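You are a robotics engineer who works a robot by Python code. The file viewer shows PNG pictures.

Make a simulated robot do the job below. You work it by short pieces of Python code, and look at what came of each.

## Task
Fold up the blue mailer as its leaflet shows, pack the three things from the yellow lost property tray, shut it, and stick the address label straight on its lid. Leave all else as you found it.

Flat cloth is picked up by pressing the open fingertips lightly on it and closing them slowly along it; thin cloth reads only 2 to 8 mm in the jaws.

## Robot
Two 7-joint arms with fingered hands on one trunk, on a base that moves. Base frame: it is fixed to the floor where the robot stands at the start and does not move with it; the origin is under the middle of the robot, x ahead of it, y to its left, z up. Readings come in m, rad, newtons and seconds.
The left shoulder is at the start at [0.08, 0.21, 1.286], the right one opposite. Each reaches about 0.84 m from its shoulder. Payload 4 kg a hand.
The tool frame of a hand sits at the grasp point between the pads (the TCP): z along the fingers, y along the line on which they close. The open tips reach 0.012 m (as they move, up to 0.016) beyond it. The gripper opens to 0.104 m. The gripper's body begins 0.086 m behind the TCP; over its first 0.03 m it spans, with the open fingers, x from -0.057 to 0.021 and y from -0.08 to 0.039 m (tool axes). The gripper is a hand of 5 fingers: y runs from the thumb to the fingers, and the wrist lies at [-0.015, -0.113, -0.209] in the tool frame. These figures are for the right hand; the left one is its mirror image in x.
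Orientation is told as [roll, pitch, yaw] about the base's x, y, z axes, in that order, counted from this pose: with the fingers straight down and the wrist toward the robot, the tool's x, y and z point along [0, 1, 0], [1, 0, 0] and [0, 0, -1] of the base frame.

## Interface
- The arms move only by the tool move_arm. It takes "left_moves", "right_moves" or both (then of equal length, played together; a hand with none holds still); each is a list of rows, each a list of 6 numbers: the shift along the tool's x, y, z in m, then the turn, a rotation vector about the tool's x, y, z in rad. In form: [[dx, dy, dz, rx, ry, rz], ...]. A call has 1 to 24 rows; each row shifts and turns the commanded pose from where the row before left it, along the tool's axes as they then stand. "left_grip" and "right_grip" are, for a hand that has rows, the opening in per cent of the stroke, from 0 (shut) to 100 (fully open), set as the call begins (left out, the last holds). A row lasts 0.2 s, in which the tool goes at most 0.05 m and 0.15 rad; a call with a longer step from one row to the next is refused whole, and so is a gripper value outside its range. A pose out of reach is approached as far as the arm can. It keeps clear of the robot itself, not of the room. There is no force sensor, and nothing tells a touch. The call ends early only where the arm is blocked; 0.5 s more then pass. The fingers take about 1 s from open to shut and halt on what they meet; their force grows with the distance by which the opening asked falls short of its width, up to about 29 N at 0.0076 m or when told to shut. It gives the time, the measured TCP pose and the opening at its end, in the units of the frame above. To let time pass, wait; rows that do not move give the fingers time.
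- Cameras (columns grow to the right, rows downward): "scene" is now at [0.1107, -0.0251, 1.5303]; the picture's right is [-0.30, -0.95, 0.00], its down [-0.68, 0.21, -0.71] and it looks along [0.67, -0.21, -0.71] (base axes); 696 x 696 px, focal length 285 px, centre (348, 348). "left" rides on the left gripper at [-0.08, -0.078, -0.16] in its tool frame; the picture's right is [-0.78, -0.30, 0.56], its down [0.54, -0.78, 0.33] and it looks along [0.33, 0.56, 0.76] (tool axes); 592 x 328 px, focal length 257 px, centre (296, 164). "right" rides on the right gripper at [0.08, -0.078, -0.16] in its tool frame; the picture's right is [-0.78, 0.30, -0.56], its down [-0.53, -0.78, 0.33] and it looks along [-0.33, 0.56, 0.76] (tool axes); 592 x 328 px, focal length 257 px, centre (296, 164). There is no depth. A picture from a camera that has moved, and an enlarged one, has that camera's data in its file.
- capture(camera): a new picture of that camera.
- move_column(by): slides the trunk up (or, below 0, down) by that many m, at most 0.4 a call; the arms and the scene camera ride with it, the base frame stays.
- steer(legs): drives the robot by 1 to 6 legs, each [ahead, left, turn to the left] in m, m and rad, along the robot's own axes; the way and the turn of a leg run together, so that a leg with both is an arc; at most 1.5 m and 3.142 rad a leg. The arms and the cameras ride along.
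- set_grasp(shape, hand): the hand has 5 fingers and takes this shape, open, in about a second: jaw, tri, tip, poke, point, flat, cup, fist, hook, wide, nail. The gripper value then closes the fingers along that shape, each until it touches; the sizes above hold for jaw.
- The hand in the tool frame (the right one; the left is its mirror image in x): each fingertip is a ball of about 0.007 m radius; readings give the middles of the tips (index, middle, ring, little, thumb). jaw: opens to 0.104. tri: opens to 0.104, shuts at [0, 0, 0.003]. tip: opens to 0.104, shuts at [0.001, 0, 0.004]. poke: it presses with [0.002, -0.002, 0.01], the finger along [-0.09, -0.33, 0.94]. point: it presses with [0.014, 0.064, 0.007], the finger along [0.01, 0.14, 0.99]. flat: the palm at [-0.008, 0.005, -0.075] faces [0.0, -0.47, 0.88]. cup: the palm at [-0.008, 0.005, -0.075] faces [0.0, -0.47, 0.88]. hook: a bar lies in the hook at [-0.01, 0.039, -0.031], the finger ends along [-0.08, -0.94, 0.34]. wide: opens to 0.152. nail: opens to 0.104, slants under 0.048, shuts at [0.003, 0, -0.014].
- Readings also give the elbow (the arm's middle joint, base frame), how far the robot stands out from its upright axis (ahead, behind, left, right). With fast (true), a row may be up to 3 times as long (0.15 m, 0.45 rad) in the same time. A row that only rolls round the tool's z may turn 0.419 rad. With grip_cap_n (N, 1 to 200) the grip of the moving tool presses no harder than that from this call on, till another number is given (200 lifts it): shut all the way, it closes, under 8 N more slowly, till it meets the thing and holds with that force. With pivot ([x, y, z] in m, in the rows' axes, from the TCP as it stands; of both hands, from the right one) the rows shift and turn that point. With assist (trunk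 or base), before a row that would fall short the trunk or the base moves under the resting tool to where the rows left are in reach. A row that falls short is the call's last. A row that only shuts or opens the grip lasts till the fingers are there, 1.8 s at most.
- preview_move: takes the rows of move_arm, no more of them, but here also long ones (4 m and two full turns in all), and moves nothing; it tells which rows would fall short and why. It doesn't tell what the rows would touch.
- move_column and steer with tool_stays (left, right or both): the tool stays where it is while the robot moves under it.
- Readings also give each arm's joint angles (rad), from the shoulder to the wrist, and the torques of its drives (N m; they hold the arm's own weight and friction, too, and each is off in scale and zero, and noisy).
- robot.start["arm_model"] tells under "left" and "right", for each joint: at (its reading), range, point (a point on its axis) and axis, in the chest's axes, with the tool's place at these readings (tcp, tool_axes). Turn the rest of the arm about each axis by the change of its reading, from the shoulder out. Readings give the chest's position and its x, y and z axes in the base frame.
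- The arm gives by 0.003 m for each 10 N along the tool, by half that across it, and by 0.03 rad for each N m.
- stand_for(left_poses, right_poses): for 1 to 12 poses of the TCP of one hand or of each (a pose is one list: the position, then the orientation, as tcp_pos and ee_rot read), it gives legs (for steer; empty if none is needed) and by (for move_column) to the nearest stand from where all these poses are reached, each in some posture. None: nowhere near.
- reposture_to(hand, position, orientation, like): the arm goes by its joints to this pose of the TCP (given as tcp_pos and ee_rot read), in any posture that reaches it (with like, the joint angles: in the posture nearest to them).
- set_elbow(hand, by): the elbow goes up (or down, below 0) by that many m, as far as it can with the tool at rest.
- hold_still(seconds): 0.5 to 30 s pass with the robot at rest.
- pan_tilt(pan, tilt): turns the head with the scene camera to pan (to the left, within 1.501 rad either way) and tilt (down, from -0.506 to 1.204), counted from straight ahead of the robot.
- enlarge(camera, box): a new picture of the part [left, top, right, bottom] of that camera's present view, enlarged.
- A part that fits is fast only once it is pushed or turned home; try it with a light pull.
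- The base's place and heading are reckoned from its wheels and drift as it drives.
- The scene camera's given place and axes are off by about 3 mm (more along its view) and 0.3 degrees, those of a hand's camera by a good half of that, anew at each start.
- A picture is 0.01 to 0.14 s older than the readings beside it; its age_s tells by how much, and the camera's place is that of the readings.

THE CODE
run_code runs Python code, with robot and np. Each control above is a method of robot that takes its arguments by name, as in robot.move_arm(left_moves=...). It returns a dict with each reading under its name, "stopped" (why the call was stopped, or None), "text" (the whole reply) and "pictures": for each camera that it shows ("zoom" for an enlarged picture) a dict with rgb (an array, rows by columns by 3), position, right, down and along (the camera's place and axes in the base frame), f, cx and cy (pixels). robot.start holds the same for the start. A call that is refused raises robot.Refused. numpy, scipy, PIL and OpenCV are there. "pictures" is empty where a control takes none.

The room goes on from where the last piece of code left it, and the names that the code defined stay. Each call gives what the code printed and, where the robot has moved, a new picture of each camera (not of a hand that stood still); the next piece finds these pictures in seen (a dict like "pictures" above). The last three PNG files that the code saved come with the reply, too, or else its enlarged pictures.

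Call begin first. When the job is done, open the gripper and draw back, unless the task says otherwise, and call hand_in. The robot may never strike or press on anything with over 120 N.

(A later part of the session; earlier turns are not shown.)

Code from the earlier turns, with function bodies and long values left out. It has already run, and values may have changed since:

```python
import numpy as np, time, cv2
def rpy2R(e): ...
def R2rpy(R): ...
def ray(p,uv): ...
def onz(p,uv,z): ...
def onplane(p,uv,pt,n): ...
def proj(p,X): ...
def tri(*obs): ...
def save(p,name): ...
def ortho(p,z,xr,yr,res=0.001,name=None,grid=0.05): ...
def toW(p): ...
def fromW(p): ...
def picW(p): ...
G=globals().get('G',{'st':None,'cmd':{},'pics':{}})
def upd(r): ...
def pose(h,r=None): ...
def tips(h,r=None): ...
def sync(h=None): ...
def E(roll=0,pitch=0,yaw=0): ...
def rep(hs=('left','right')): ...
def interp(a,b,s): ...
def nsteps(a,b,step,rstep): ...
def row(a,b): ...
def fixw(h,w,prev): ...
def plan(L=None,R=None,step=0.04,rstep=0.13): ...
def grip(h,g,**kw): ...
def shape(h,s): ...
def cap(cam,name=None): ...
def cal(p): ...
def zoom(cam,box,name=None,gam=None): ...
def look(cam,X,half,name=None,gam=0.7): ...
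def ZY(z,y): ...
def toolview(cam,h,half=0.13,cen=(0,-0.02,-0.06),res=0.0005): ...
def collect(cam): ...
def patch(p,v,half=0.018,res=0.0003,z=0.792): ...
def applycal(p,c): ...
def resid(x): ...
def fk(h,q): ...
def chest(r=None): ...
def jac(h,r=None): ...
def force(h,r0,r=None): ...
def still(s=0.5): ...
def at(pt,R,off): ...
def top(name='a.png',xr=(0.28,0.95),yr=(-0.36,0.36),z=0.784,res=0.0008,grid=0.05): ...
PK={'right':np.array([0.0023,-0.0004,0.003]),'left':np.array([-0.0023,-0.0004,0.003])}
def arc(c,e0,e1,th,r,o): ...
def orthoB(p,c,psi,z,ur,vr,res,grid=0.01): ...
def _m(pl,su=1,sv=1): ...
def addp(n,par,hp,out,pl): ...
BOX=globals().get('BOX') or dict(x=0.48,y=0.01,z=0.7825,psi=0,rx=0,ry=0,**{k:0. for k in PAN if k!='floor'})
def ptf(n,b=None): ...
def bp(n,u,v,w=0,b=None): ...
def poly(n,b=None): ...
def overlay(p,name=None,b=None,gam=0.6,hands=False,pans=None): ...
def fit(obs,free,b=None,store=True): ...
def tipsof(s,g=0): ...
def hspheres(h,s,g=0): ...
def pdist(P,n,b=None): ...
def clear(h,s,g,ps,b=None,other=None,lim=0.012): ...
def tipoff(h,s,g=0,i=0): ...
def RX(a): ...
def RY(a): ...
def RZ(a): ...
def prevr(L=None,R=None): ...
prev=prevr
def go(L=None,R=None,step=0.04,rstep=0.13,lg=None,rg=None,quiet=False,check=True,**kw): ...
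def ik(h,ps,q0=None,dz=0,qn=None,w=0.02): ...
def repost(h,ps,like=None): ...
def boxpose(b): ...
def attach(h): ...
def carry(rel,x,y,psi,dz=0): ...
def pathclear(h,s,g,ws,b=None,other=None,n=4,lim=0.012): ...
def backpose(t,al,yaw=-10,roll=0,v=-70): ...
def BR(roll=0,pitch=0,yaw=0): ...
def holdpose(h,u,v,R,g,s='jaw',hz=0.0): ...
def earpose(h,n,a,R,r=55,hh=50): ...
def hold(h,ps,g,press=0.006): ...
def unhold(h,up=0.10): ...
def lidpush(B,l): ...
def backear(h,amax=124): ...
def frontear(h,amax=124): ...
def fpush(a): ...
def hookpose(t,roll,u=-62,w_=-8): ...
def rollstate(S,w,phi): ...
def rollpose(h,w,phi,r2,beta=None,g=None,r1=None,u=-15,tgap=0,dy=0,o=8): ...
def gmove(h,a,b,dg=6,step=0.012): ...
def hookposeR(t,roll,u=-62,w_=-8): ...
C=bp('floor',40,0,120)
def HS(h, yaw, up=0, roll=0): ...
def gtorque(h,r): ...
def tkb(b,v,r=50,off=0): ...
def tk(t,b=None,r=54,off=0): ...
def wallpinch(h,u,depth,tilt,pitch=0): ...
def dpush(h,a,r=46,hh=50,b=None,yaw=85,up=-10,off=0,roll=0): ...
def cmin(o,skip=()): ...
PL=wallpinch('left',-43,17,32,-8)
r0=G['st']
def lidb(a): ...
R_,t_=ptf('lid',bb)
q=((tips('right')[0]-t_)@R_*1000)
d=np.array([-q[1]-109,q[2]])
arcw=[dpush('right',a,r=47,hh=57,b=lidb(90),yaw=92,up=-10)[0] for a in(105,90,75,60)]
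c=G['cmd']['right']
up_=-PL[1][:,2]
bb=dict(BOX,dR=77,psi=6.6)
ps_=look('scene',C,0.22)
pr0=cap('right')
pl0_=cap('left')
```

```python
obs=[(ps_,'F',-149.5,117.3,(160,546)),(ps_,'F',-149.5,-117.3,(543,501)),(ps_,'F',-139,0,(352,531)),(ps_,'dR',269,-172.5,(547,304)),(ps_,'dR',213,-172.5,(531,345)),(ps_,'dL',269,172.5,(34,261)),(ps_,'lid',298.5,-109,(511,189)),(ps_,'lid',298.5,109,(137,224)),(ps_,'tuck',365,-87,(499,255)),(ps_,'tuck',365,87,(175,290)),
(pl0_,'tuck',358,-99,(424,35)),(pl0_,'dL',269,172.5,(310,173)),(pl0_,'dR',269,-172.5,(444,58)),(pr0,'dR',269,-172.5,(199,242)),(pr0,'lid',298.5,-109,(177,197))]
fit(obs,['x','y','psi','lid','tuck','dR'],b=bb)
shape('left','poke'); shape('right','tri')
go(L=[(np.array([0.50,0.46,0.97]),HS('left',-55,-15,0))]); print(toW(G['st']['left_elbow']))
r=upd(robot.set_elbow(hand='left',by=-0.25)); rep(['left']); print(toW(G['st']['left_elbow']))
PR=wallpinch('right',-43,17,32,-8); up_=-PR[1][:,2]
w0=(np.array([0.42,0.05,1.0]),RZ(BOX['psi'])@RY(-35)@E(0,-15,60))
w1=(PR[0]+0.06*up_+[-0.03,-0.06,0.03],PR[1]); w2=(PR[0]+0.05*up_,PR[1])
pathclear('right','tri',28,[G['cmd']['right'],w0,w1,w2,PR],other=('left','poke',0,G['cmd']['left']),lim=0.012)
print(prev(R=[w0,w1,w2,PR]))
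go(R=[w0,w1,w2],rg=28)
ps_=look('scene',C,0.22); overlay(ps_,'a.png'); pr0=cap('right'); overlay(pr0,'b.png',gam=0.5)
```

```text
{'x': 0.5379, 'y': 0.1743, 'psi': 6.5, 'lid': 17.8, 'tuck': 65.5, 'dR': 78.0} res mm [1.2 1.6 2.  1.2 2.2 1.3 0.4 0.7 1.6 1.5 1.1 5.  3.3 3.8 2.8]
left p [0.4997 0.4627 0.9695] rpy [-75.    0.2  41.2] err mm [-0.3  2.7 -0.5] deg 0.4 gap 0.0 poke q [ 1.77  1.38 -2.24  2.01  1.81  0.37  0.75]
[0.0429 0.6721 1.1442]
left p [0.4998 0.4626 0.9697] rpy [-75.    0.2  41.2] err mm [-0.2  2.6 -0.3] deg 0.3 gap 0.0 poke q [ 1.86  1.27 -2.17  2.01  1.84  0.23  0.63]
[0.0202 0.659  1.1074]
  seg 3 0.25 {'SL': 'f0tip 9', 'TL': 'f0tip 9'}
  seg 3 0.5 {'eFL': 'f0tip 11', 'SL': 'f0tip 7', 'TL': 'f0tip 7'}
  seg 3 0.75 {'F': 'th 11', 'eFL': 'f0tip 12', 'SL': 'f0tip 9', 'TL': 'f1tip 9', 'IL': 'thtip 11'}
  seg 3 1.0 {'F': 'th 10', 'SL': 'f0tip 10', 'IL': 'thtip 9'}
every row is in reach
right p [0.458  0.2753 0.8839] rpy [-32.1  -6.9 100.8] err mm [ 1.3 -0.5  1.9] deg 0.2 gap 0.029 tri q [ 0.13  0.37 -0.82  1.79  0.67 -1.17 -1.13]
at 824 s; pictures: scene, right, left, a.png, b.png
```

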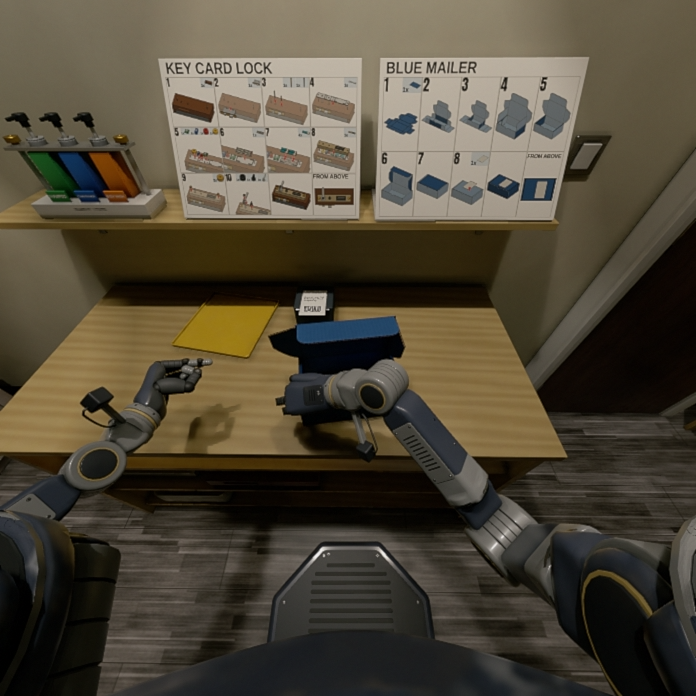

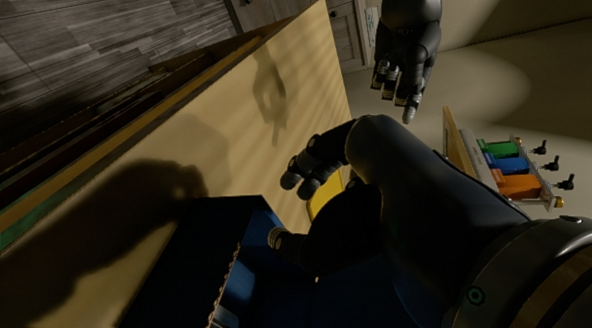

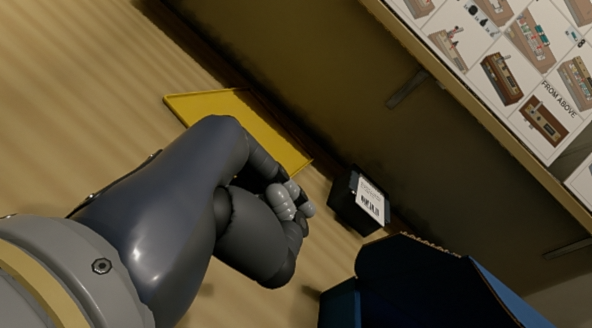

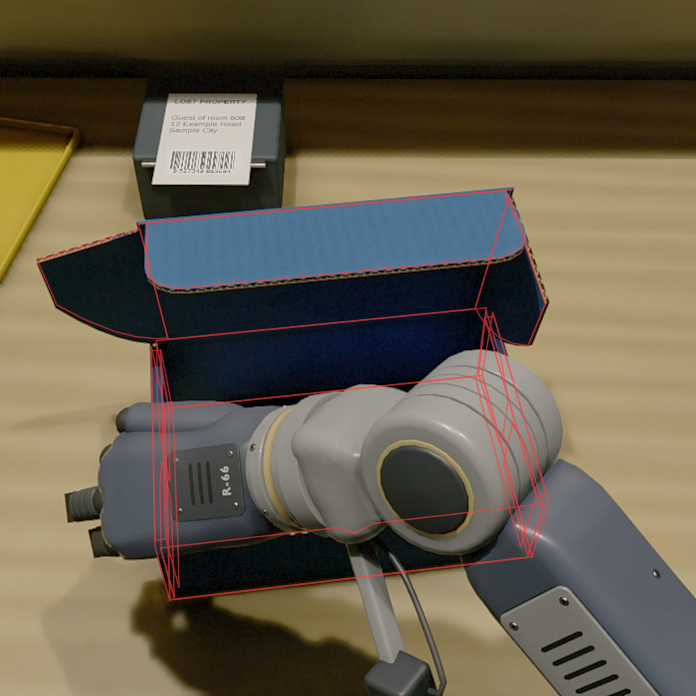

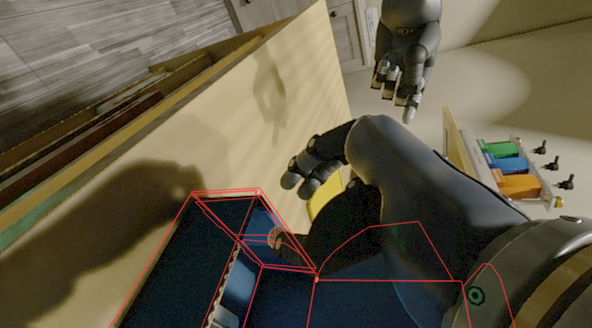

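```python
print(clear('right','tri',5,PR,dict(BOX,lid=30,B=87,dL=115),lim=0.04))
go(R=[PR],step=0.015,quiet=True); grip('right',0,grip_cap_n=20); rep(['right'])
P0,_=dpush('left',0,r=47,hh=54,yaw=92,up=-10,off=8)
w1=(P0[0]+[0.015,0.05,0.0],P0[1])
pathclear('left','poke',0,[G['cmd']['left'],w1,P0],lim=0.015)
arcw=[dpush('left',a,r=47,hh=54,b=lidb(a) if a else BOX,yaw=92,up=-10)[0] for a in(0,12,25,40,70,100,119)]
print(prev(L=[w1,P0]+arcw))
go(L=[w1],quiet=True); go(L=[P0],step=0.015)
ps_=look('scene',C,0.24); overlay(ps_,'a.png'); pl0_=cap('left'); overlay(pl0_,'b.png',gam=0.5)
LABL=look('left',[0.83,0.295,0.85],0.08,'c.png',0.6)
```

```text
{'F': 'th 10', 'tuck': 'palm 12', 'eFL': 'thtip 1', 'eBL': 'f1tip 34', 'SL': 'f0tip -1', 'TL': 'f0 5', 'IL': 'thtip -2', 'dL': 'f3tip 25'}
right p [0.4828 0.2863 0.8398] rpy [-32.1  -6.9 100.8] err mm [ 0.9  0.6 -0.2] deg 0.2 gap 0.0058 tri q [ 0.11  0.39 -0.82  1.61  0.71 -1.03 -1.23]
  seg 1 0.75 {'dL': 'f0tip 14'}
  seg 1 1.0 {'dL': 'th 4'}
every row is in reach
left p [0.6097 0.345  0.9085] rpy [-80.2   0.1   4.4] err mm [ 2.4  2.5 -0.9] deg 0.3 gap 0.0 poke q [ 1.    1.3  -2.21  1.2   0.68  0.72  2.09]
at 830 s; pictures: scene, right, left, a.png, b.png, c.png
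```

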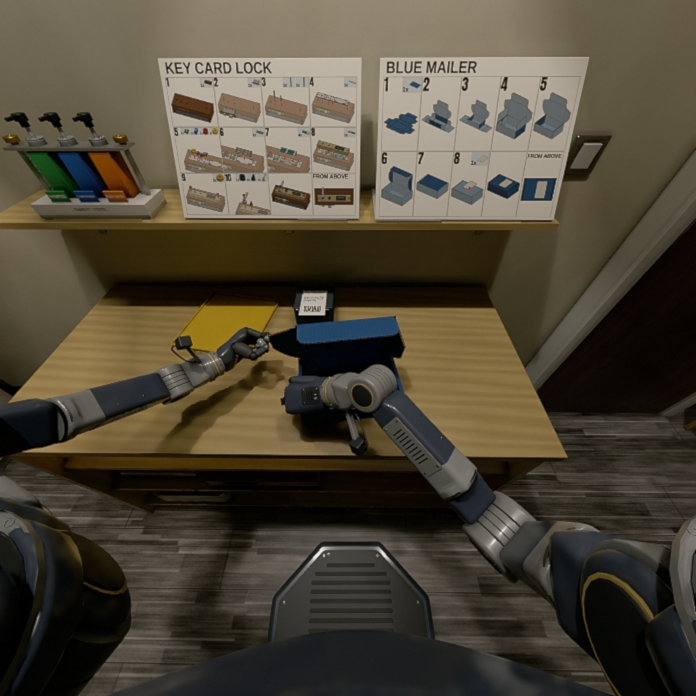

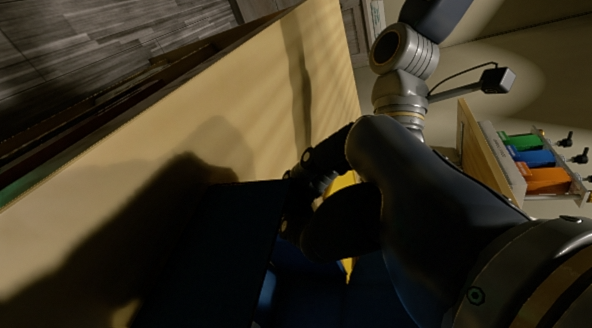

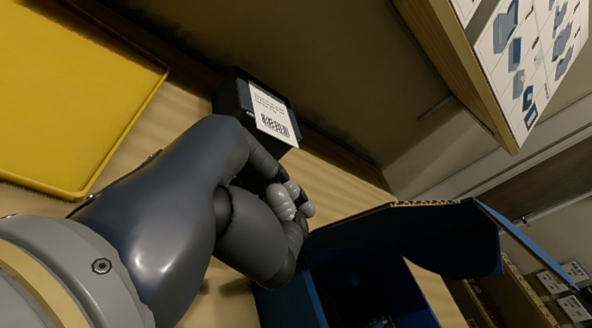

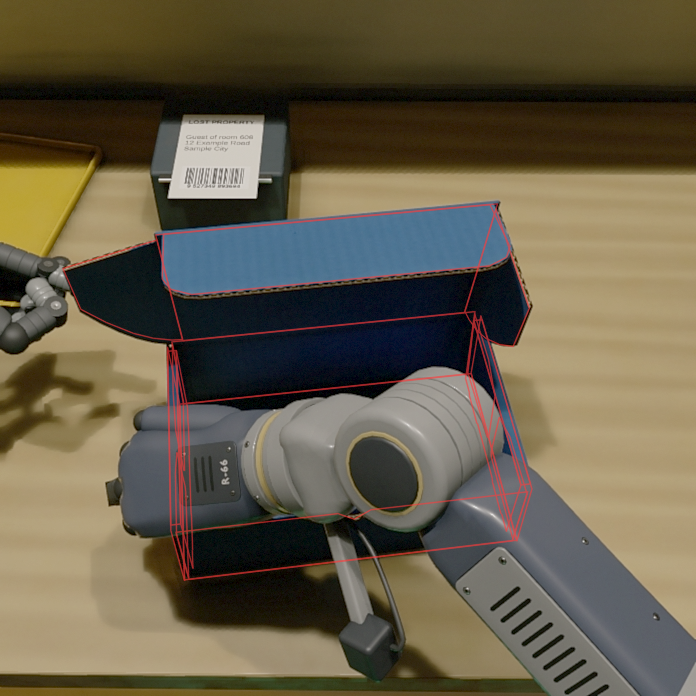

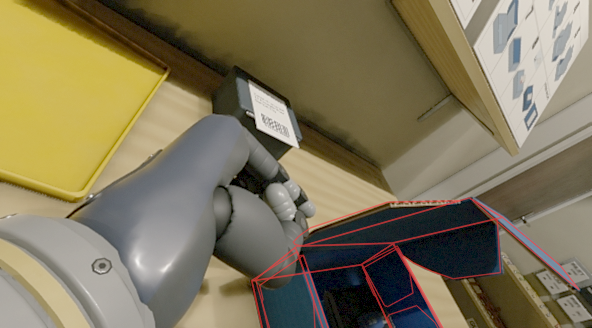

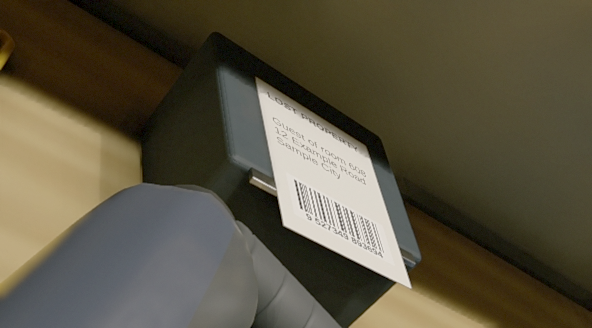

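```python
r0=G['st']
def lidb(a): return dict(BOX,B=85+2*np.cos(np.radians(min(a,90))),lid=19.5+7*np.cos(np.radians(min(a,90))))
arcw=[dpush('left',a,r=46,hh=55,b=lidb(a) if a else BOX,yaw=92,up=-10)[0] for a in(0,12,25,37,48,58,70,80,90)]
go(L=arcw,step=0.005)
print(force('left',r0).round(1),force('right',r0).round(1))
bb=dict(lidb(85),dL=83)
ps_=look('scene',C,0.22); overlay(ps_,'a.png',bb); pl0_=cap('left'); overlay(pl0_,'b.png',bb,gam=0.5)
```

```text
left p [0.5477 0.2999 0.8923] rpy [-80.1   0.1   4.4] err mm [-1.3  2.3 -2.4] deg 0.2 gap 0.0 poke q [ 1.14  1.19 -2.21  1.45  0.67  0.56  1.88]
[-1.8 -4.6  0.2] [ 0.8  4.6 -1.9]
at 835 s; pictures: scene, left, a.png, b.png
```

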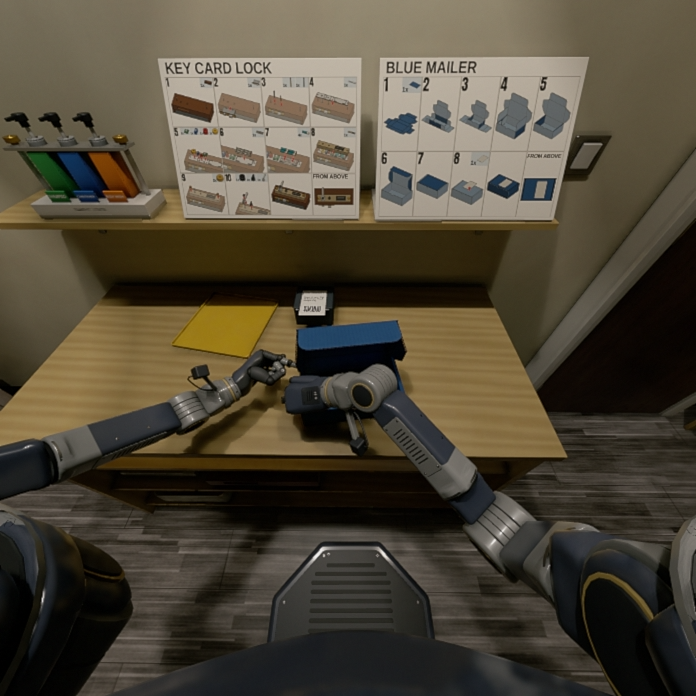

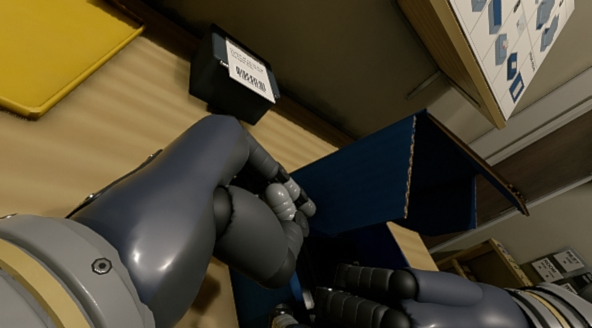

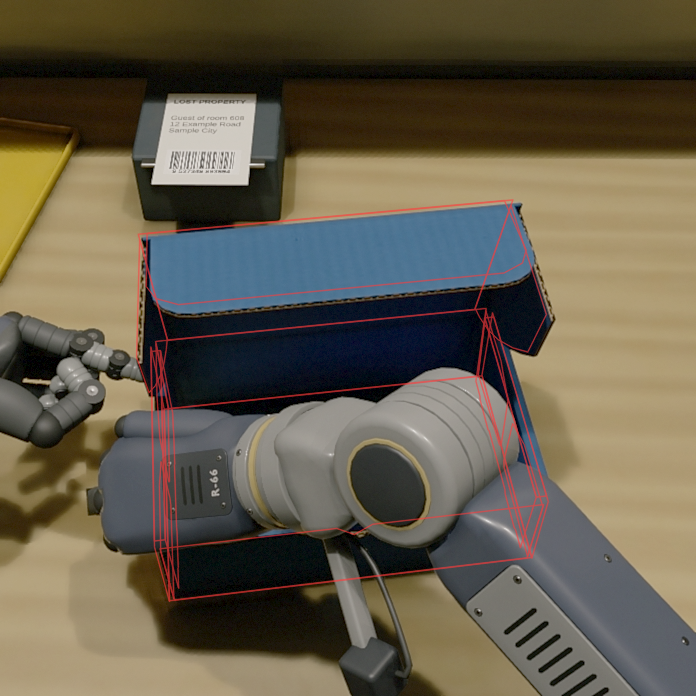

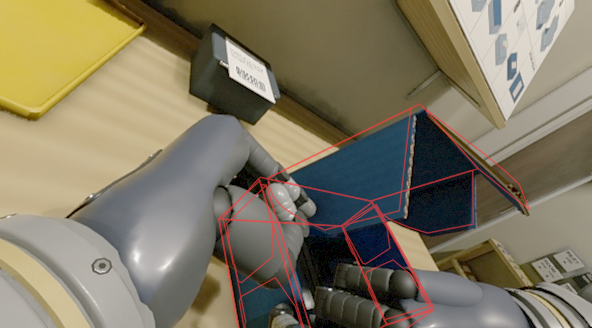

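```python
bb=dict(lidb(90),psi=5.7,y=BOX['y']-0.002)
arcw=[dpush('left',a,r=46,hh=59,b=bb,yaw=92,up=-10)[0] for a in(100,110,120)]
go(L=arcw,step=0.005)
R_,t_=ptf('lid',bb); q=((tips('left')[0]-t_)@R_*1000); print(q.round(1)); d=np.array([q[1]-109,q[2]]); print(np.degrees(np.arctan2(d[1],d[0])+np.arcsin(8.5/np.linalg.norm(d))))
arcw=[dpush('left',a,r=46,hh=57,b=bb,yaw=92,up=-10)[0] for a in(105,90,75,60)]
go(L=arcw,step=0.008,quiet=True)
c=G['cmd']['left']; go(L=[c[0]+[0,0.05,0.01],(np.array([0.52,0.44,0.98]),HS('left',-65,-15,0))],quiet=True)
grip('right',28); up_=-PR[1][:,2]
go(R=[PR[0]+0.05*up_],step=0.02,quiet=True)
go(R=[PR[0]+0.06*up_+[-0.04,-0.08,0.04],(np.array([0.44,-0.05,1.00]),BR(0,-40,40))])
bb=dict(BOX,dL=77,psi=6)
ps_=look('scene',C,0.22); overlay(ps_,'a.png',bb); pr0=cap('right'); overlay(pr0,'b.png',bb,gam=0.5); pl0_=cap('left'); overlay(pl0_,'c.png',bb,gam=0.5)
```

```text
left p [0.5542 0.2733 0.8977] rpy [-80.2   0.1   4.4] err mm [ 0.5  1.8 -1.3] deg 0.3 gap 0.0 poke q [ 1.11  1.15 -2.16  1.47  0.68  0.48  1.85]
[205.5  94.7  40.7]
120.77117909296543
right p [ 0.4408 -0.05    1.    ] rpy [  0.2 -39.9  46.4] err mm [ 0.8  0.  -0. ] deg 0.2 gap 0.0298 tri q [ 0.9   0.2  -0.14  2.03  1.42 -1.7  -0.92]
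at 847 s; pictures: scene, right, left, a.png, b.png, c.png
```

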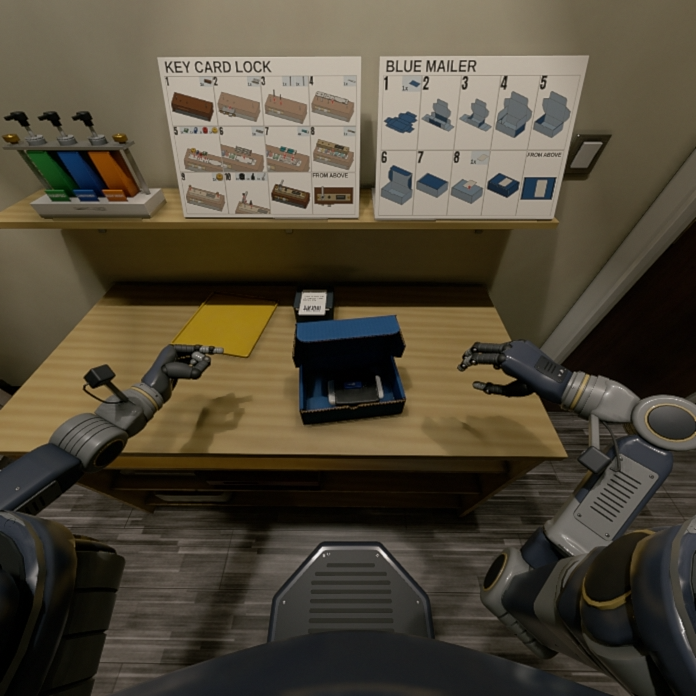

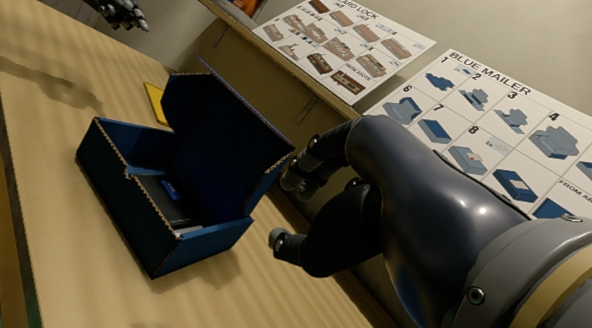

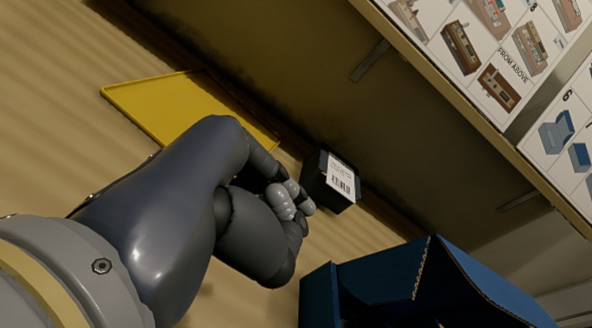

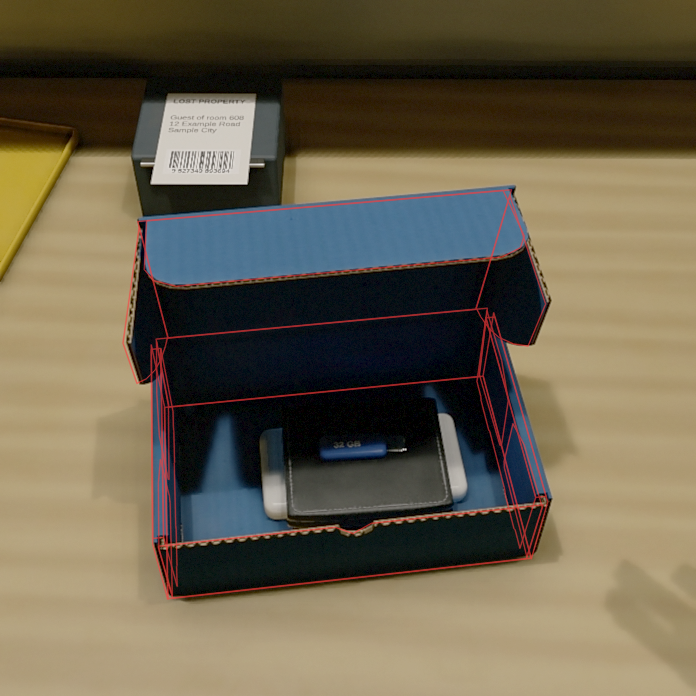

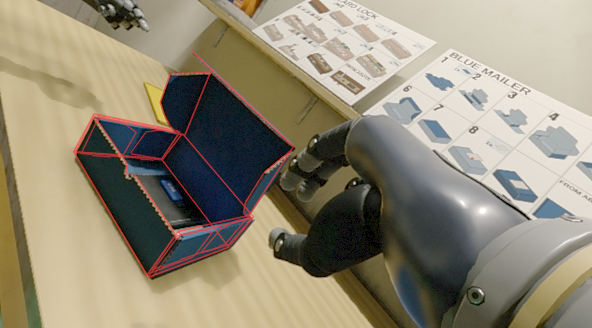

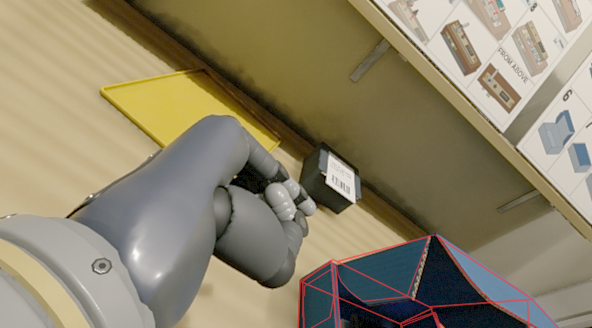

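```python
obs=[(ps_,'F',-149.5,117.3,(161,547)),(ps_,'F',-149.5,-117.3,(545,503)),(ps_,'F',-139,0,(354,532)),(ps_,'dR',269,-172.5,(550,302)),(ps_,'dR',213,-172.5,(533,345)),(ps_,'dL',269,172.5,(128,344)),(ps_,'dL',213,172.5,(139,383)),(ps_,'lid',298.5,-109,(513,188)),(ps_,'lid',298.5,109,(140,219)),(ps_,'tuck',365,-87,(501,253)),(ps_,'tuck',365,87,(177,286)),
(pl0_,'dL',269,172.5,(414,299)),(pr0,'dL',269,172.5,(169,72)),(pr0,'F',-149.5,117.3,(97,119))]
fit(obs,['x','y','psi','lid','tuck','dR','dL'],b=bb)
def phib(phi,th=None,B=None):
    B=B or min(88,84.5+(phi-11)*0.25); return dict(BOX,B=B,lid=phi+90-B,tuck=th or BOX['tuck'],dL=min(88,BOX['dL']+max(0,phi-15)*0.4),dR=min(88,BOX['dR']+max(0,phi-15)*0.4))
Rl=BR(0,-12,-70)
def lp(phi,s,off=0,v=5): return at(bp('lid',149+s,v,-8.5-off,phib(phi)),Rl,PK['left'])
Rr=HS('right',35,-20,0)
PS=at(bp('F',-76.5-56,-8,-9),Rr,PK['right'])
print('stop',clear('right','poke',0,PS,phib(58),lim=0.03),ik('right',PS,dz=0.04))
for phi,s in((11.5,133),(20,130),(30,118),(45,90),(58,62),(70,62)):
    P=lp(phi,s); q,e,el,wr=ik('left',P,dz=0.04); print(phi,clear('left','poke',0,P,phib(phi),('right','poke',0,PS),lim=0.03),q.round(2),round(e,4))
def tp(phi,th,r,off=0,v=-3): return at(bp('tuck',298.5+r,v,-8.5-off,phib(phi,th)),Rr,PK['right'])
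for phi,th,r in((57,66,42),(57,85,42),(57,106,40),(64,106,38),(70,104,34)):
    P=tp(phi,th,r); q,e,el,wr=ik('right',P,dz=0.04); print(phi,th,clear('right','poke',0,P,phib(phi,th),('left','poke',0,lp(phi,62)),lim=0.03),q.round(2),round(e,4))
```

```text
{'x': 0.5386, 'y': 0.1729, 'psi': 6.4, 'lid': 17.8, 'tuck': 64.9, 'dR': 76.4, 'dL': 78.1} res mm [0.4 0.4 1.3 0.5 1.2 0.4 1.3 0.2 1.4 1.8 1.1 5.  4.7 6.2]
stop {'F': 'f0tip 1', 'tuck': 'f0 25', 'table': 'f3 24'} (array([-0.0964, -0.3984, -0.4844,  1.6477,  1.461 ,  0.5199, -0.1427]), 3.34592407554594e-05, array([-0.0225, -0.0557,  0.957 ]), array([0.2243, 0.1043, 0.8946]))
11.5 {'lid': 'f0tip 1', 'tuck': 'th 1'} [-0.12  0.77  0.02  1.35  0.67 -1.57 -0.8 ] 0.0
20 {'lid': 'f0tip 1', 'tuck': 'th 1'} [-0.12  0.7   0.    1.45  0.67 -1.57 -0.77] 0.0
30 {'lid': 'th -1', 'tuck': 'th -1'} [-0.12  0.62 -0.01  1.51  0.67 -1.55 -0.77] 0.0
45 {'lid': 'f0tip 1', 'tuck': 'th 9'} [-0.12  0.54 -0.02  1.49  0.68 -1.47 -0.83] 0.0
58 {'lid': 'f0tip 1'} [-0.12  0.52 -0.01  1.41  0.69 -1.39 -0.9 ] 0.0
70 {'lid': 'f0tip 0'} [-0.12  0.48 -0.02  1.42  0.69 -1.37 -0.91] 0.0
57 66 {'tuck': 'f2 -0'} [-0.35 -0.36 -0.4   1.92 -1.26 -0.71  2.57] 0.0
57 85 {'tuck': 'f0tip 0'} [-0.34 -0.34 -0.39  1.87 -1.28 -0.69  2.61] 0.0
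57 106 {'F': 'f3 23', 'tuck': 'f0tip 0'} [-0.33 -0.3  -0.38  1.82 -1.27 -0.67  2.61] 0.0
64 106 {'F': 'f2 12', 'lid': 'f0 28', 'tuck': 'f0tip 1'} [-0.34 -0.32 -0.37  1.78 -1.34 -0.65  2.7 ] 0.0
70 104 {'F': 'f2 8', 'lid': 'f0 24', 'tuck': 'f0tip 1'} [-0.34 -0.32 -0.36  1.75 -1.39 -0.65  2.77] 0.0
at 847 s; pictures: none, as the robot has not moved
```

```python
for tilt,pitch,yaw in((0,-12,-90),(10,-12,-90),(10,-25,-90),(15,-15,-85)):
  Rl=RZ(BOX['psi'])@RY(tilt)@E(0,pitch,yaw); print(tilt,pitch,yaw)
  for phi,s in((11.5,133),(20,132),(30,122),(45,92),(58,62)):
    P=lp(phi,s); q,e,el,wr=ik('left',P,dz=0.04); print('  ',phi,clear('left','poke',0,P,phib(phi),('right','poke',0,PS),lim=0.03),q.round(2),round(e,4))
for yaw,up,roll in((35,-30,0),(35,-25,30),(30,-25,45)):
  Rr=HS('right',yaw,up,roll); PS=at(bp('F',-76.5-56,-8,-9),Rr,PK['right']); print(yaw,up,roll,'stop',clear('right','poke',0,PS,phib(58),lim=0.03),ik('right',PS,dz=0.04)[:2])
  for phi,th,r in((57,66,46),(57,106,40),(70,104,34)):
    P=tp(phi,th,r); q,e,el,wr=ik('right',P,dz=0.04); print('  ',phi,th,clear('right','poke',0,P,phib(phi,th),('left','poke',0,lp(phi,62)),lim=0.03),q.round(2),round(e,4))
```

```text
0 -12 -90
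   11.5 {'lid': 'f0tip 1', 'tuck': 'f0 2'} [-0.12  0.92  0.07  1.08  0.79 -1.73 -1.14] 0.0
   20 {'lid': 'f0tip 1', 'tuck': 'th 5'} [-0.12  0.85  0.05  1.19  0.81 -1.74 -1.1 ] 0.0
   30 {'lid': 'f0tip 1', 'tuck': 'th 5'} [-0.12  0.76  0.04  1.27  0.81 -1.73 -1.09] 0.0
   45 {'lid': 'f0tip 1', 'tuck': 'th 24'} [-0.12  0.69  0.03  1.26  0.81 -1.67 -1.16] 0.0
   58 {'lid': 'f0tip 1'} [-0.12  0.68  0.04  1.16  0.8  -1.6  -1.24] 0.0
10 -12 -90
   11.5 {'lid': 'f0tip 1', 'tuck': 'f0tip 5'} [-0.11  1.01  0.11  0.88  0.8  -1.78 -1.09] 0.0
   20 {'lid': 'f0tip 1', 'tuck': 'f0tip 7'} [-0.12  0.93  0.09  1.01  0.82 -1.8  -1.04] 0.0
   30 {'lid': 'f0tip 1', 'tuck': 'th 10'} [-0.12  0.85  0.07  1.1   0.84 -1.8  -1.03] 0.0
   45 {'lid': 'f0tip 1'} [-0.12  0.78  0.07  1.09  0.83 -1.74 -1.1 ] 0.0
   58 {'lid': 'f0tip 1'} [-0.12  0.78  0.08  0.97  0.81 -1.67 -1.19] 0.0
10 -25 -90
   11.5 {'lid': 'th 0', 'tuck': 'th 0'} [-0.06  0.92  0.15  0.92  0.99 -1.72 -1.15] 0.0
   20 {'lid': 'f0tip 1', 'tuck': 'th 3'} [-0.07  0.84  0.13  1.05  1.01 -1.73 -1.1 ] 0.0
   30 {'lid': 'f0tip 1', 'tuck': 'th 7'} [-0.07  0.75  0.11  1.13  1.03 -1.72 -1.1 ] 0.0
   45 {'lid': 'f0tip 1', 'tuck': 'th 29'} [-0.07  0.69  0.11  1.09  1.03 -1.67 -1.19] 0.0
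   58 {'lid': 'f0tip 1'} [-0.07  0.71  0.13  0.97  1.01 -1.62 -1.29] 0.0
15 -15 -85
   11.5 {'lid': 'f0tip 1', 'tuck': 'th 5'} [-0.1   0.99  0.12  0.89  0.83 -1.75 -0.99] 0.0
   20 {'lid': 'f0tip 1', 'tuck': 'th 7'} [-0.1   0.91  0.1   1.02  0.85 -1.77 -0.94] 0.0
   30 {'lid': 'f0tip 1', 'tuck': 'th 10'} [-0.11  0.83  0.08  1.11  0.87 -1.77 -0.93] 0.0
   45 {'lid': 'f0tip 1'} [-0.11  0.76  0.08  1.09  0.86 -1.71 -1.  ] 0.0
   58 {'lid': 'f0tip 1'} [-0.1   0.76  0.09  0.97  0.85 -1.64 -1.09] 0.0
35 -30 0 stop {'F': 'f0tip 1', 'tuck': 'f0 13'} (array([-0.3207, -0.33  , -0.3889,  1.7459, -1.2135, -0.7162,  2.52  ]), 3.5149459867496085e-05)
   57 66 {'tuck': 'f0tip 1'} [-0.36 -0.3  -0.43  1.99 -1.01 -0.91  2.23] 0.0
   57 106 {'lid': 'f0 29', 'tuck': 'f0tip 0'} [-0.34 -0.24 -0.4   1.9  -0.99 -0.86  2.25] 0.0
   70 104 {'F': 'f0tip 12', 'lid': 'f0 21', 'tuck': 'f0tip 1'} [-0.33 -0.27 -0.4   1.83 -1.08 -0.8   2.36] 0.0
35 -25 30 stop {'F': 'f0tip 1', 'tuck': 'f0 11'} (array([-0.052 , -0.418 , -0.386 ,  1.5623,  0.5765,  0.4304,  0.2301]), 2.3242984514692195e-05)
   57 66 {'tuck': 'f0tip 1'} [ 0.12 -0.53 -0.52  1.86  0.82  0.22 -0.14] 0.0
   57 106 {'lid': 'f1 16', 'tuck': 'f0tip 0'} [ 0.01 -0.4  -0.46  1.76  1.02  0.28 -0.26] 0.0
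   70 104 {'F': 'f0tip 12', 'lid': 'f1 8', 'tuck': 'f0tip 1'} [-0.02 -0.41 -0.43  1.67  0.79  0.34 -0.01] 0.0
30 -25 45 stop {'F': 'f0tip 1', 'tuck': 'f1 9'} (array([-0.0998, -0.3923, -0.3531,  1.4884,  0.4021,  0.568 ,  0.2073]), 1.797268949067693e-05)
   57 66 {'tuck': 'f0tip 1'} [-0.04 -0.48 -0.42  1.8   0.59  0.36 -0.06] 0.0
   57 106 {'lid': 'f1 16', 'tuck': 'f0tip 0'} [-0.07 -0.38 -0.4   1.7   0.63  0.38 -0.06] 0.0
   70 104 {'F': 'f0tip 12', 'lid': 'f1 8', 'tuck': 'f0tip 1'} [-0.09 -0.38 -0.38  1.6   0.53  0.46  0.06] 0.0
at 847 s; pictures: none, as the robot has not moved
```

```python
upd(robot.move_column(by=0.06)); sync(); shape('right','poke')
Rl=RZ(BOX['psi'])@RY(12)@E(0,-12,-88)
Rr=HS('right',35,-25,0); PS=at(bp('F',-76.5-55,-8,-10),Rr,PK['right'])
L0=at(bp('lid',149+132,5,-8.5-7),Rl,PK['left'])
wl=[(np.array([0.58,0.36,1.08]),Rl),(L0[0]+[0,0,0.06],Rl),L0]
wr=[(PS[0]+[-0.02,-0.10,0.08],Rr),(PS[0]+[-0.02,-0.01,0.01],Rr),PS]
pathclear('left','poke',0,[G['cmd']['left']]+wl,lim=0.012); pathclear('right','poke',0,[G['cmd']['right']]+wr,lim=0.012)
print(prev(L=wl+[lp(20,131),lp(30,121),lp(45,92),lp(58,62)])); print(prev(R=wr))
go(L=wl[:2],R=wr[:2]); go(L=wl[2:],R=wr[2:],step=0.012)
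ps_=look('scene',C,0.22); overlay(ps_,'a.png'); pr0=cap('right'); overlay(pr0,'b.png',gam=0.5); pl0_=cap('left'); overlay(pl0_,'c.png',gam=0.5)
```

```text
seg 2 0.75 {'lid': 'f0tip 11', 'tuck': 'f0tip 11'}
  seg 2 1.0 {'lid': 'f0tip 7', 'tuck': 'th 12'}
  seg 2 0.75 {'F': 'f0tip 7'}
  seg 2 1.0 {'F': 'f0tip 2'}
every row is in reach
every row is in reach
left p [0.6116 0.1858 1.0512] rpy [-12.3 -11.6 -78.8] err mm [ 2.6 -0.4  1.8] deg 0.5 gap 0.0 poke q [ 0.34  1.72 -2.    0.89 -0.28  1.08  1.96]
right p [0.429  0.1398 0.8471] rpy [ 65.1   0.1 -48.8] err mm [-0.6 -2.6  0.7] deg 0.3 gap 0.0 poke q [ 1.3  -1.1  -0.48  1.71  1.47 -0.68 -1.15]
left p [0.61   0.1881 0.9883] rpy [-12.3 -11.6 -78.8] err mm [ 0.9  1.9 -1.1] deg 0.5 gap 0.0 poke q [ 0.33  1.6  -2.02  0.86 -0.31  1.02  1.88]
right p [0.4492 0.151  0.8363] rpy [ 65.1   0.1 -48.8] err mm [-0.4 -1.5 -0.1] deg 0.3 gap 0.0 poke q [ 1.3  -1.04 -0.56  1.63  1.52 -0.6  -1.19]
at 858 s; pictures: scene, right, left, a.png, b.png, c.png
```

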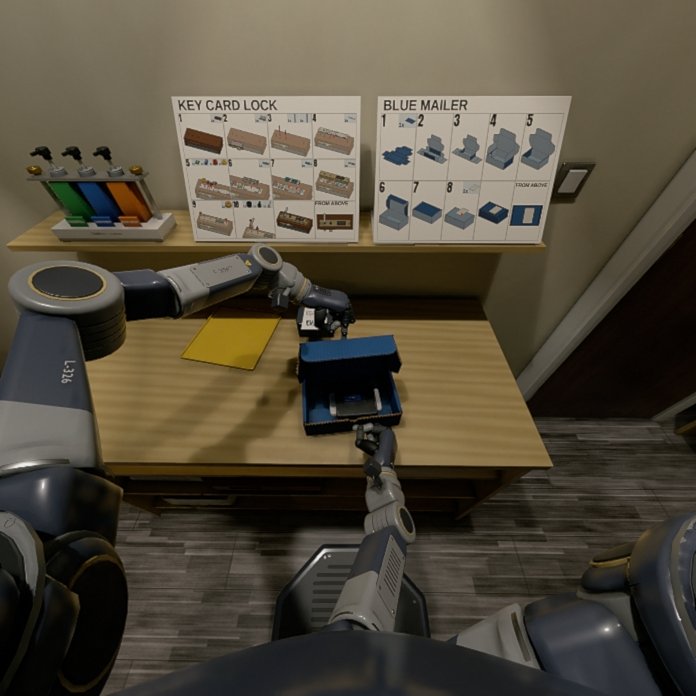

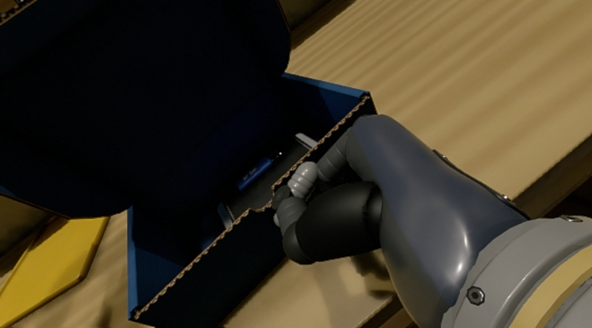

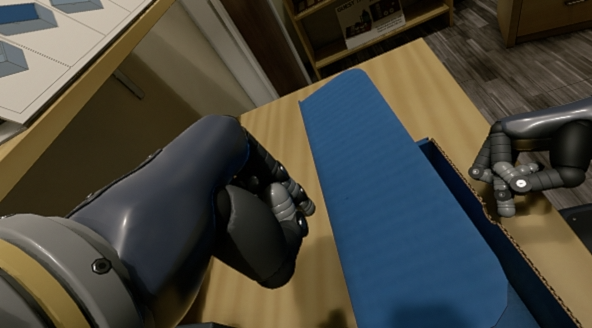

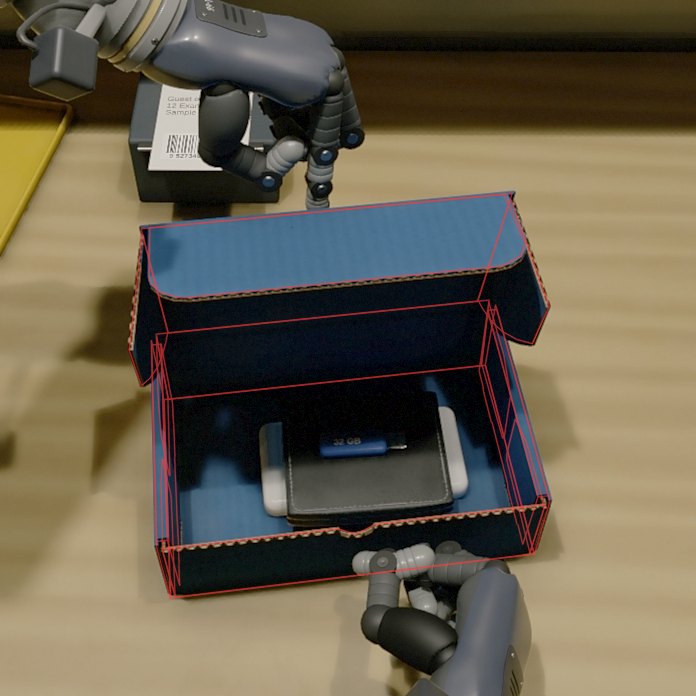

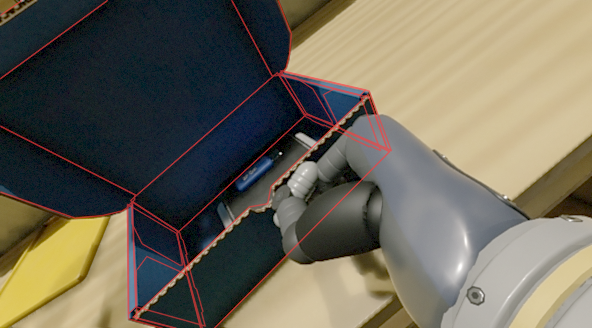

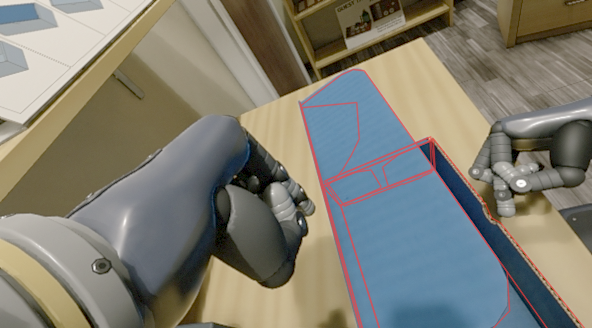

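```python
r0=G['st']
go(L=[lp(12,132),lp(20,131),lp(26,127),lp(32,120)],step=0.005)
print(force('left',r0).round(1),force('right',r0).round(1))
bb=phib(31)
ps_=look('scene',C,0.2); overlay(ps_,'a.png',bb); pr0=cap('right'); overlay(pr0,'b.png',bb,gam=0.45)
```

```text
left p [0.568  0.1832 0.9682] rpy [-12.  -11.9 -78.6] err mm [4.7 2.1 4.5] deg 0.9 gap 0.0 poke q [ 0.42  1.6  -2.04  1.1  -0.33  0.85  1.89]
[-5.6 -2.6 -8.9] [ 5.4 -0.8 -1.4]
at 861 s; pictures: scene, left, a.png, b.png
```

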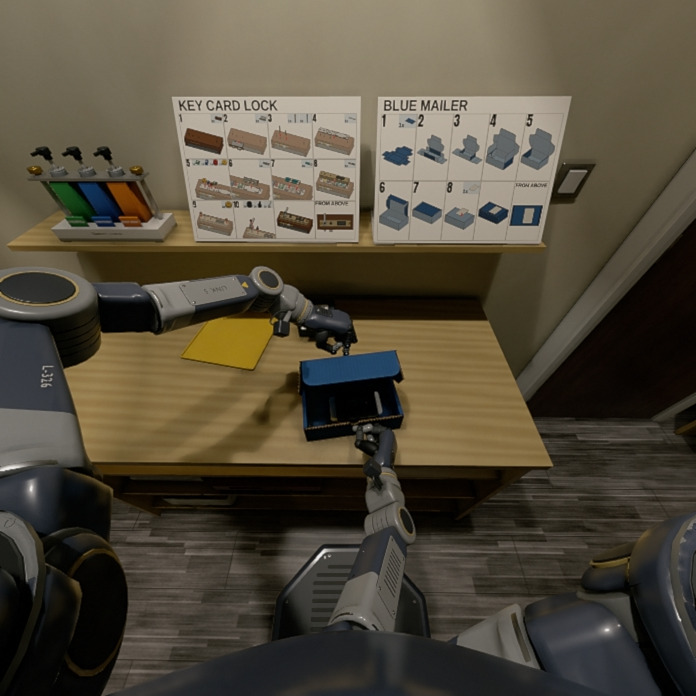

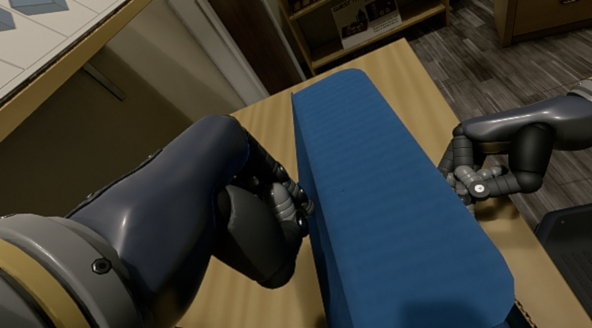

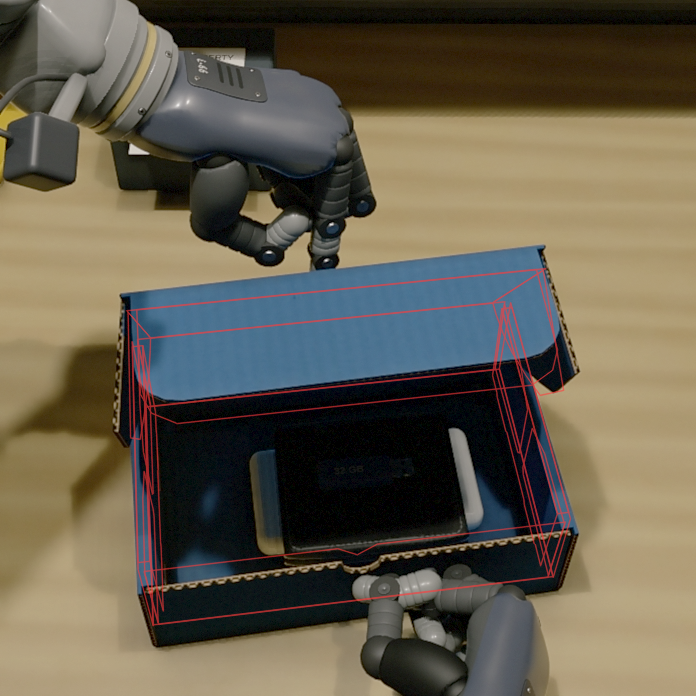

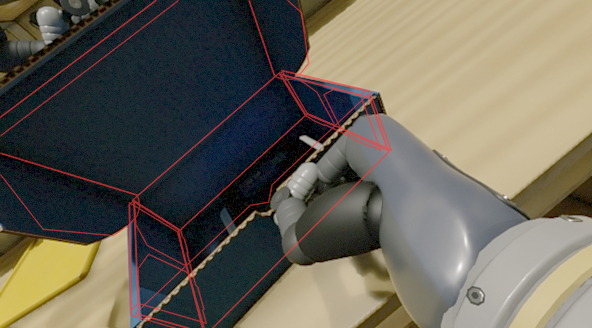

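```python
zoom('right',[250,30,400,113],'a.png',0.35); zoom('right',[40,170,210,264],'b.png',0.35)
look('scene',bp('floor',20,-115,90),0.06,'c.png',0.45)
go(L=[lp(26,127),lp(20,131),lp(14,132)],step=0.006); print(force('left',r0).round(1),force('right',r0).round(1))
```

```text
left p [0.6003 0.1871 0.9876] rpy [-12.3 -11.6 -78.9] err mm [1.  2.  0.2] deg 0.3 gap 0.0 poke q [ 0.35  1.6  -2.02  0.92 -0.32  0.99  1.89]
[-0.2 -0.6 -0.4] [0.7 0.1 0.1]
at 863 s; pictures: scene, left, a.png, b.png, c.png
```

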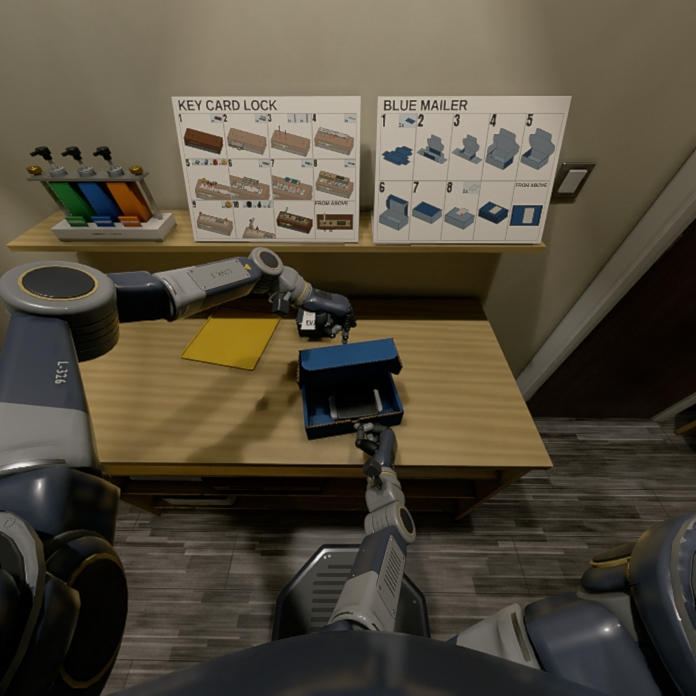

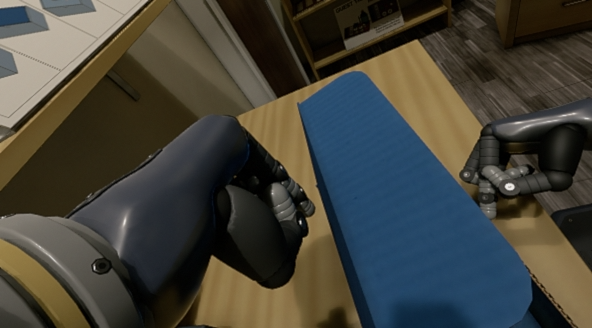

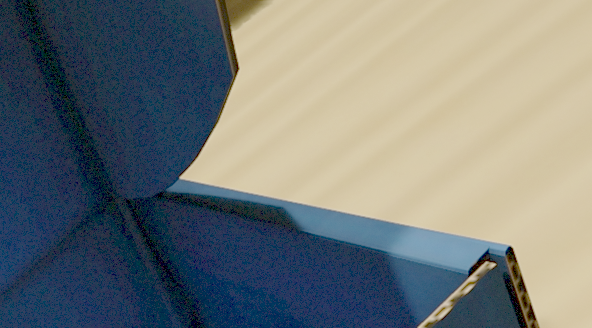

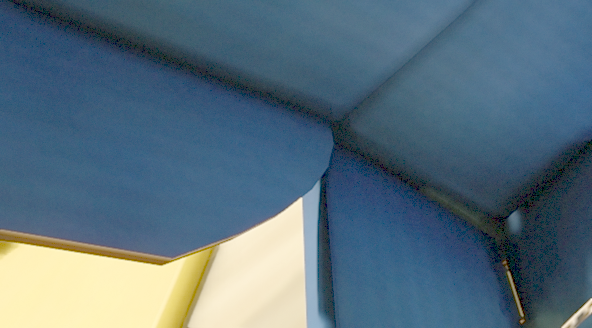

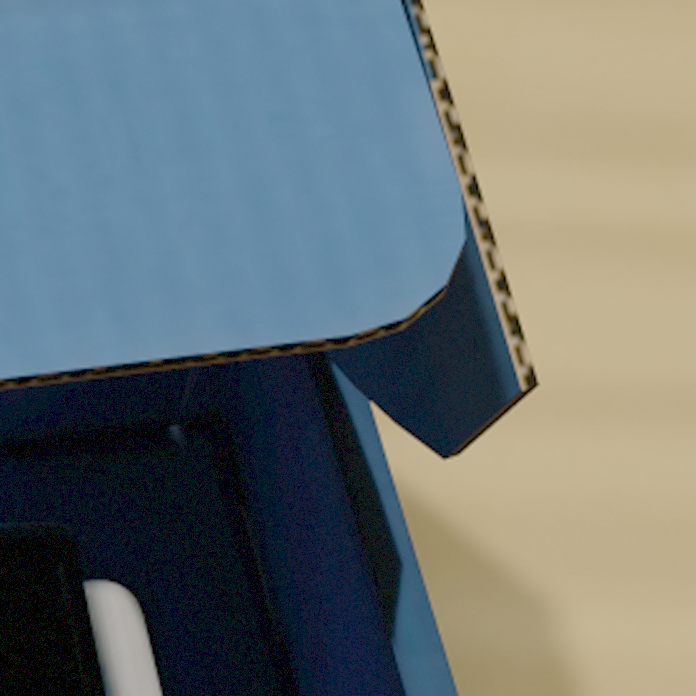

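```python
cl=G['cmd']['left']; cr=G['cmd']['right']
go(L=[cl[0]+[0.01,0,0.07]],R=[cr[0]+[-0.02,-0.02,0.02]],quiet=True)
go(L=[(np.array([0.56,0.34,1.10]),Rl),(np.array([0.44,0.34,1.08]),BR(0,-35,-50))],R=[(np.array([0.44,0.02,0.95]),Rr),(np.array([0.50,-0.12,1.02]),HS('right',55,-10,0))])
shape('left','tri'); upd(robot.move_column(by=-0.06)); sync()
bb=dict(BOX,x=BOX['x']-0.008,lid=19)
ps_=look('scene',C,0.22); overlay(ps_,'a.png',bb); pr0=cap('right'); overlay(pr0,'b.png',bb,gam=0.5); pl0_=cap('left'); overlay(pl0_,'c.png',bb,gam=0.5)
```

```text
left p [0.4398 0.3405 1.0805] rpy [ -0.1 -35.1 -43.5] err mm [-0.2  0.5  0.5] deg 0.1 gap 0.0 poke q [ 1.68  1.58 -1.89  2.25 -0.62  0.16  1.95]
right p [ 0.4992 -0.1206  1.0213] rpy [ 79.9  -0.2 -28.6] err mm [-0.8 -0.6  1.3] deg 0.2 gap 0.0 poke q [ 1.51  0.09 -0.72  1.76  1.4  -1.26  0.2 ]
at 870 s; pictures: scene, right, left, a.png, b.png, c.png
```

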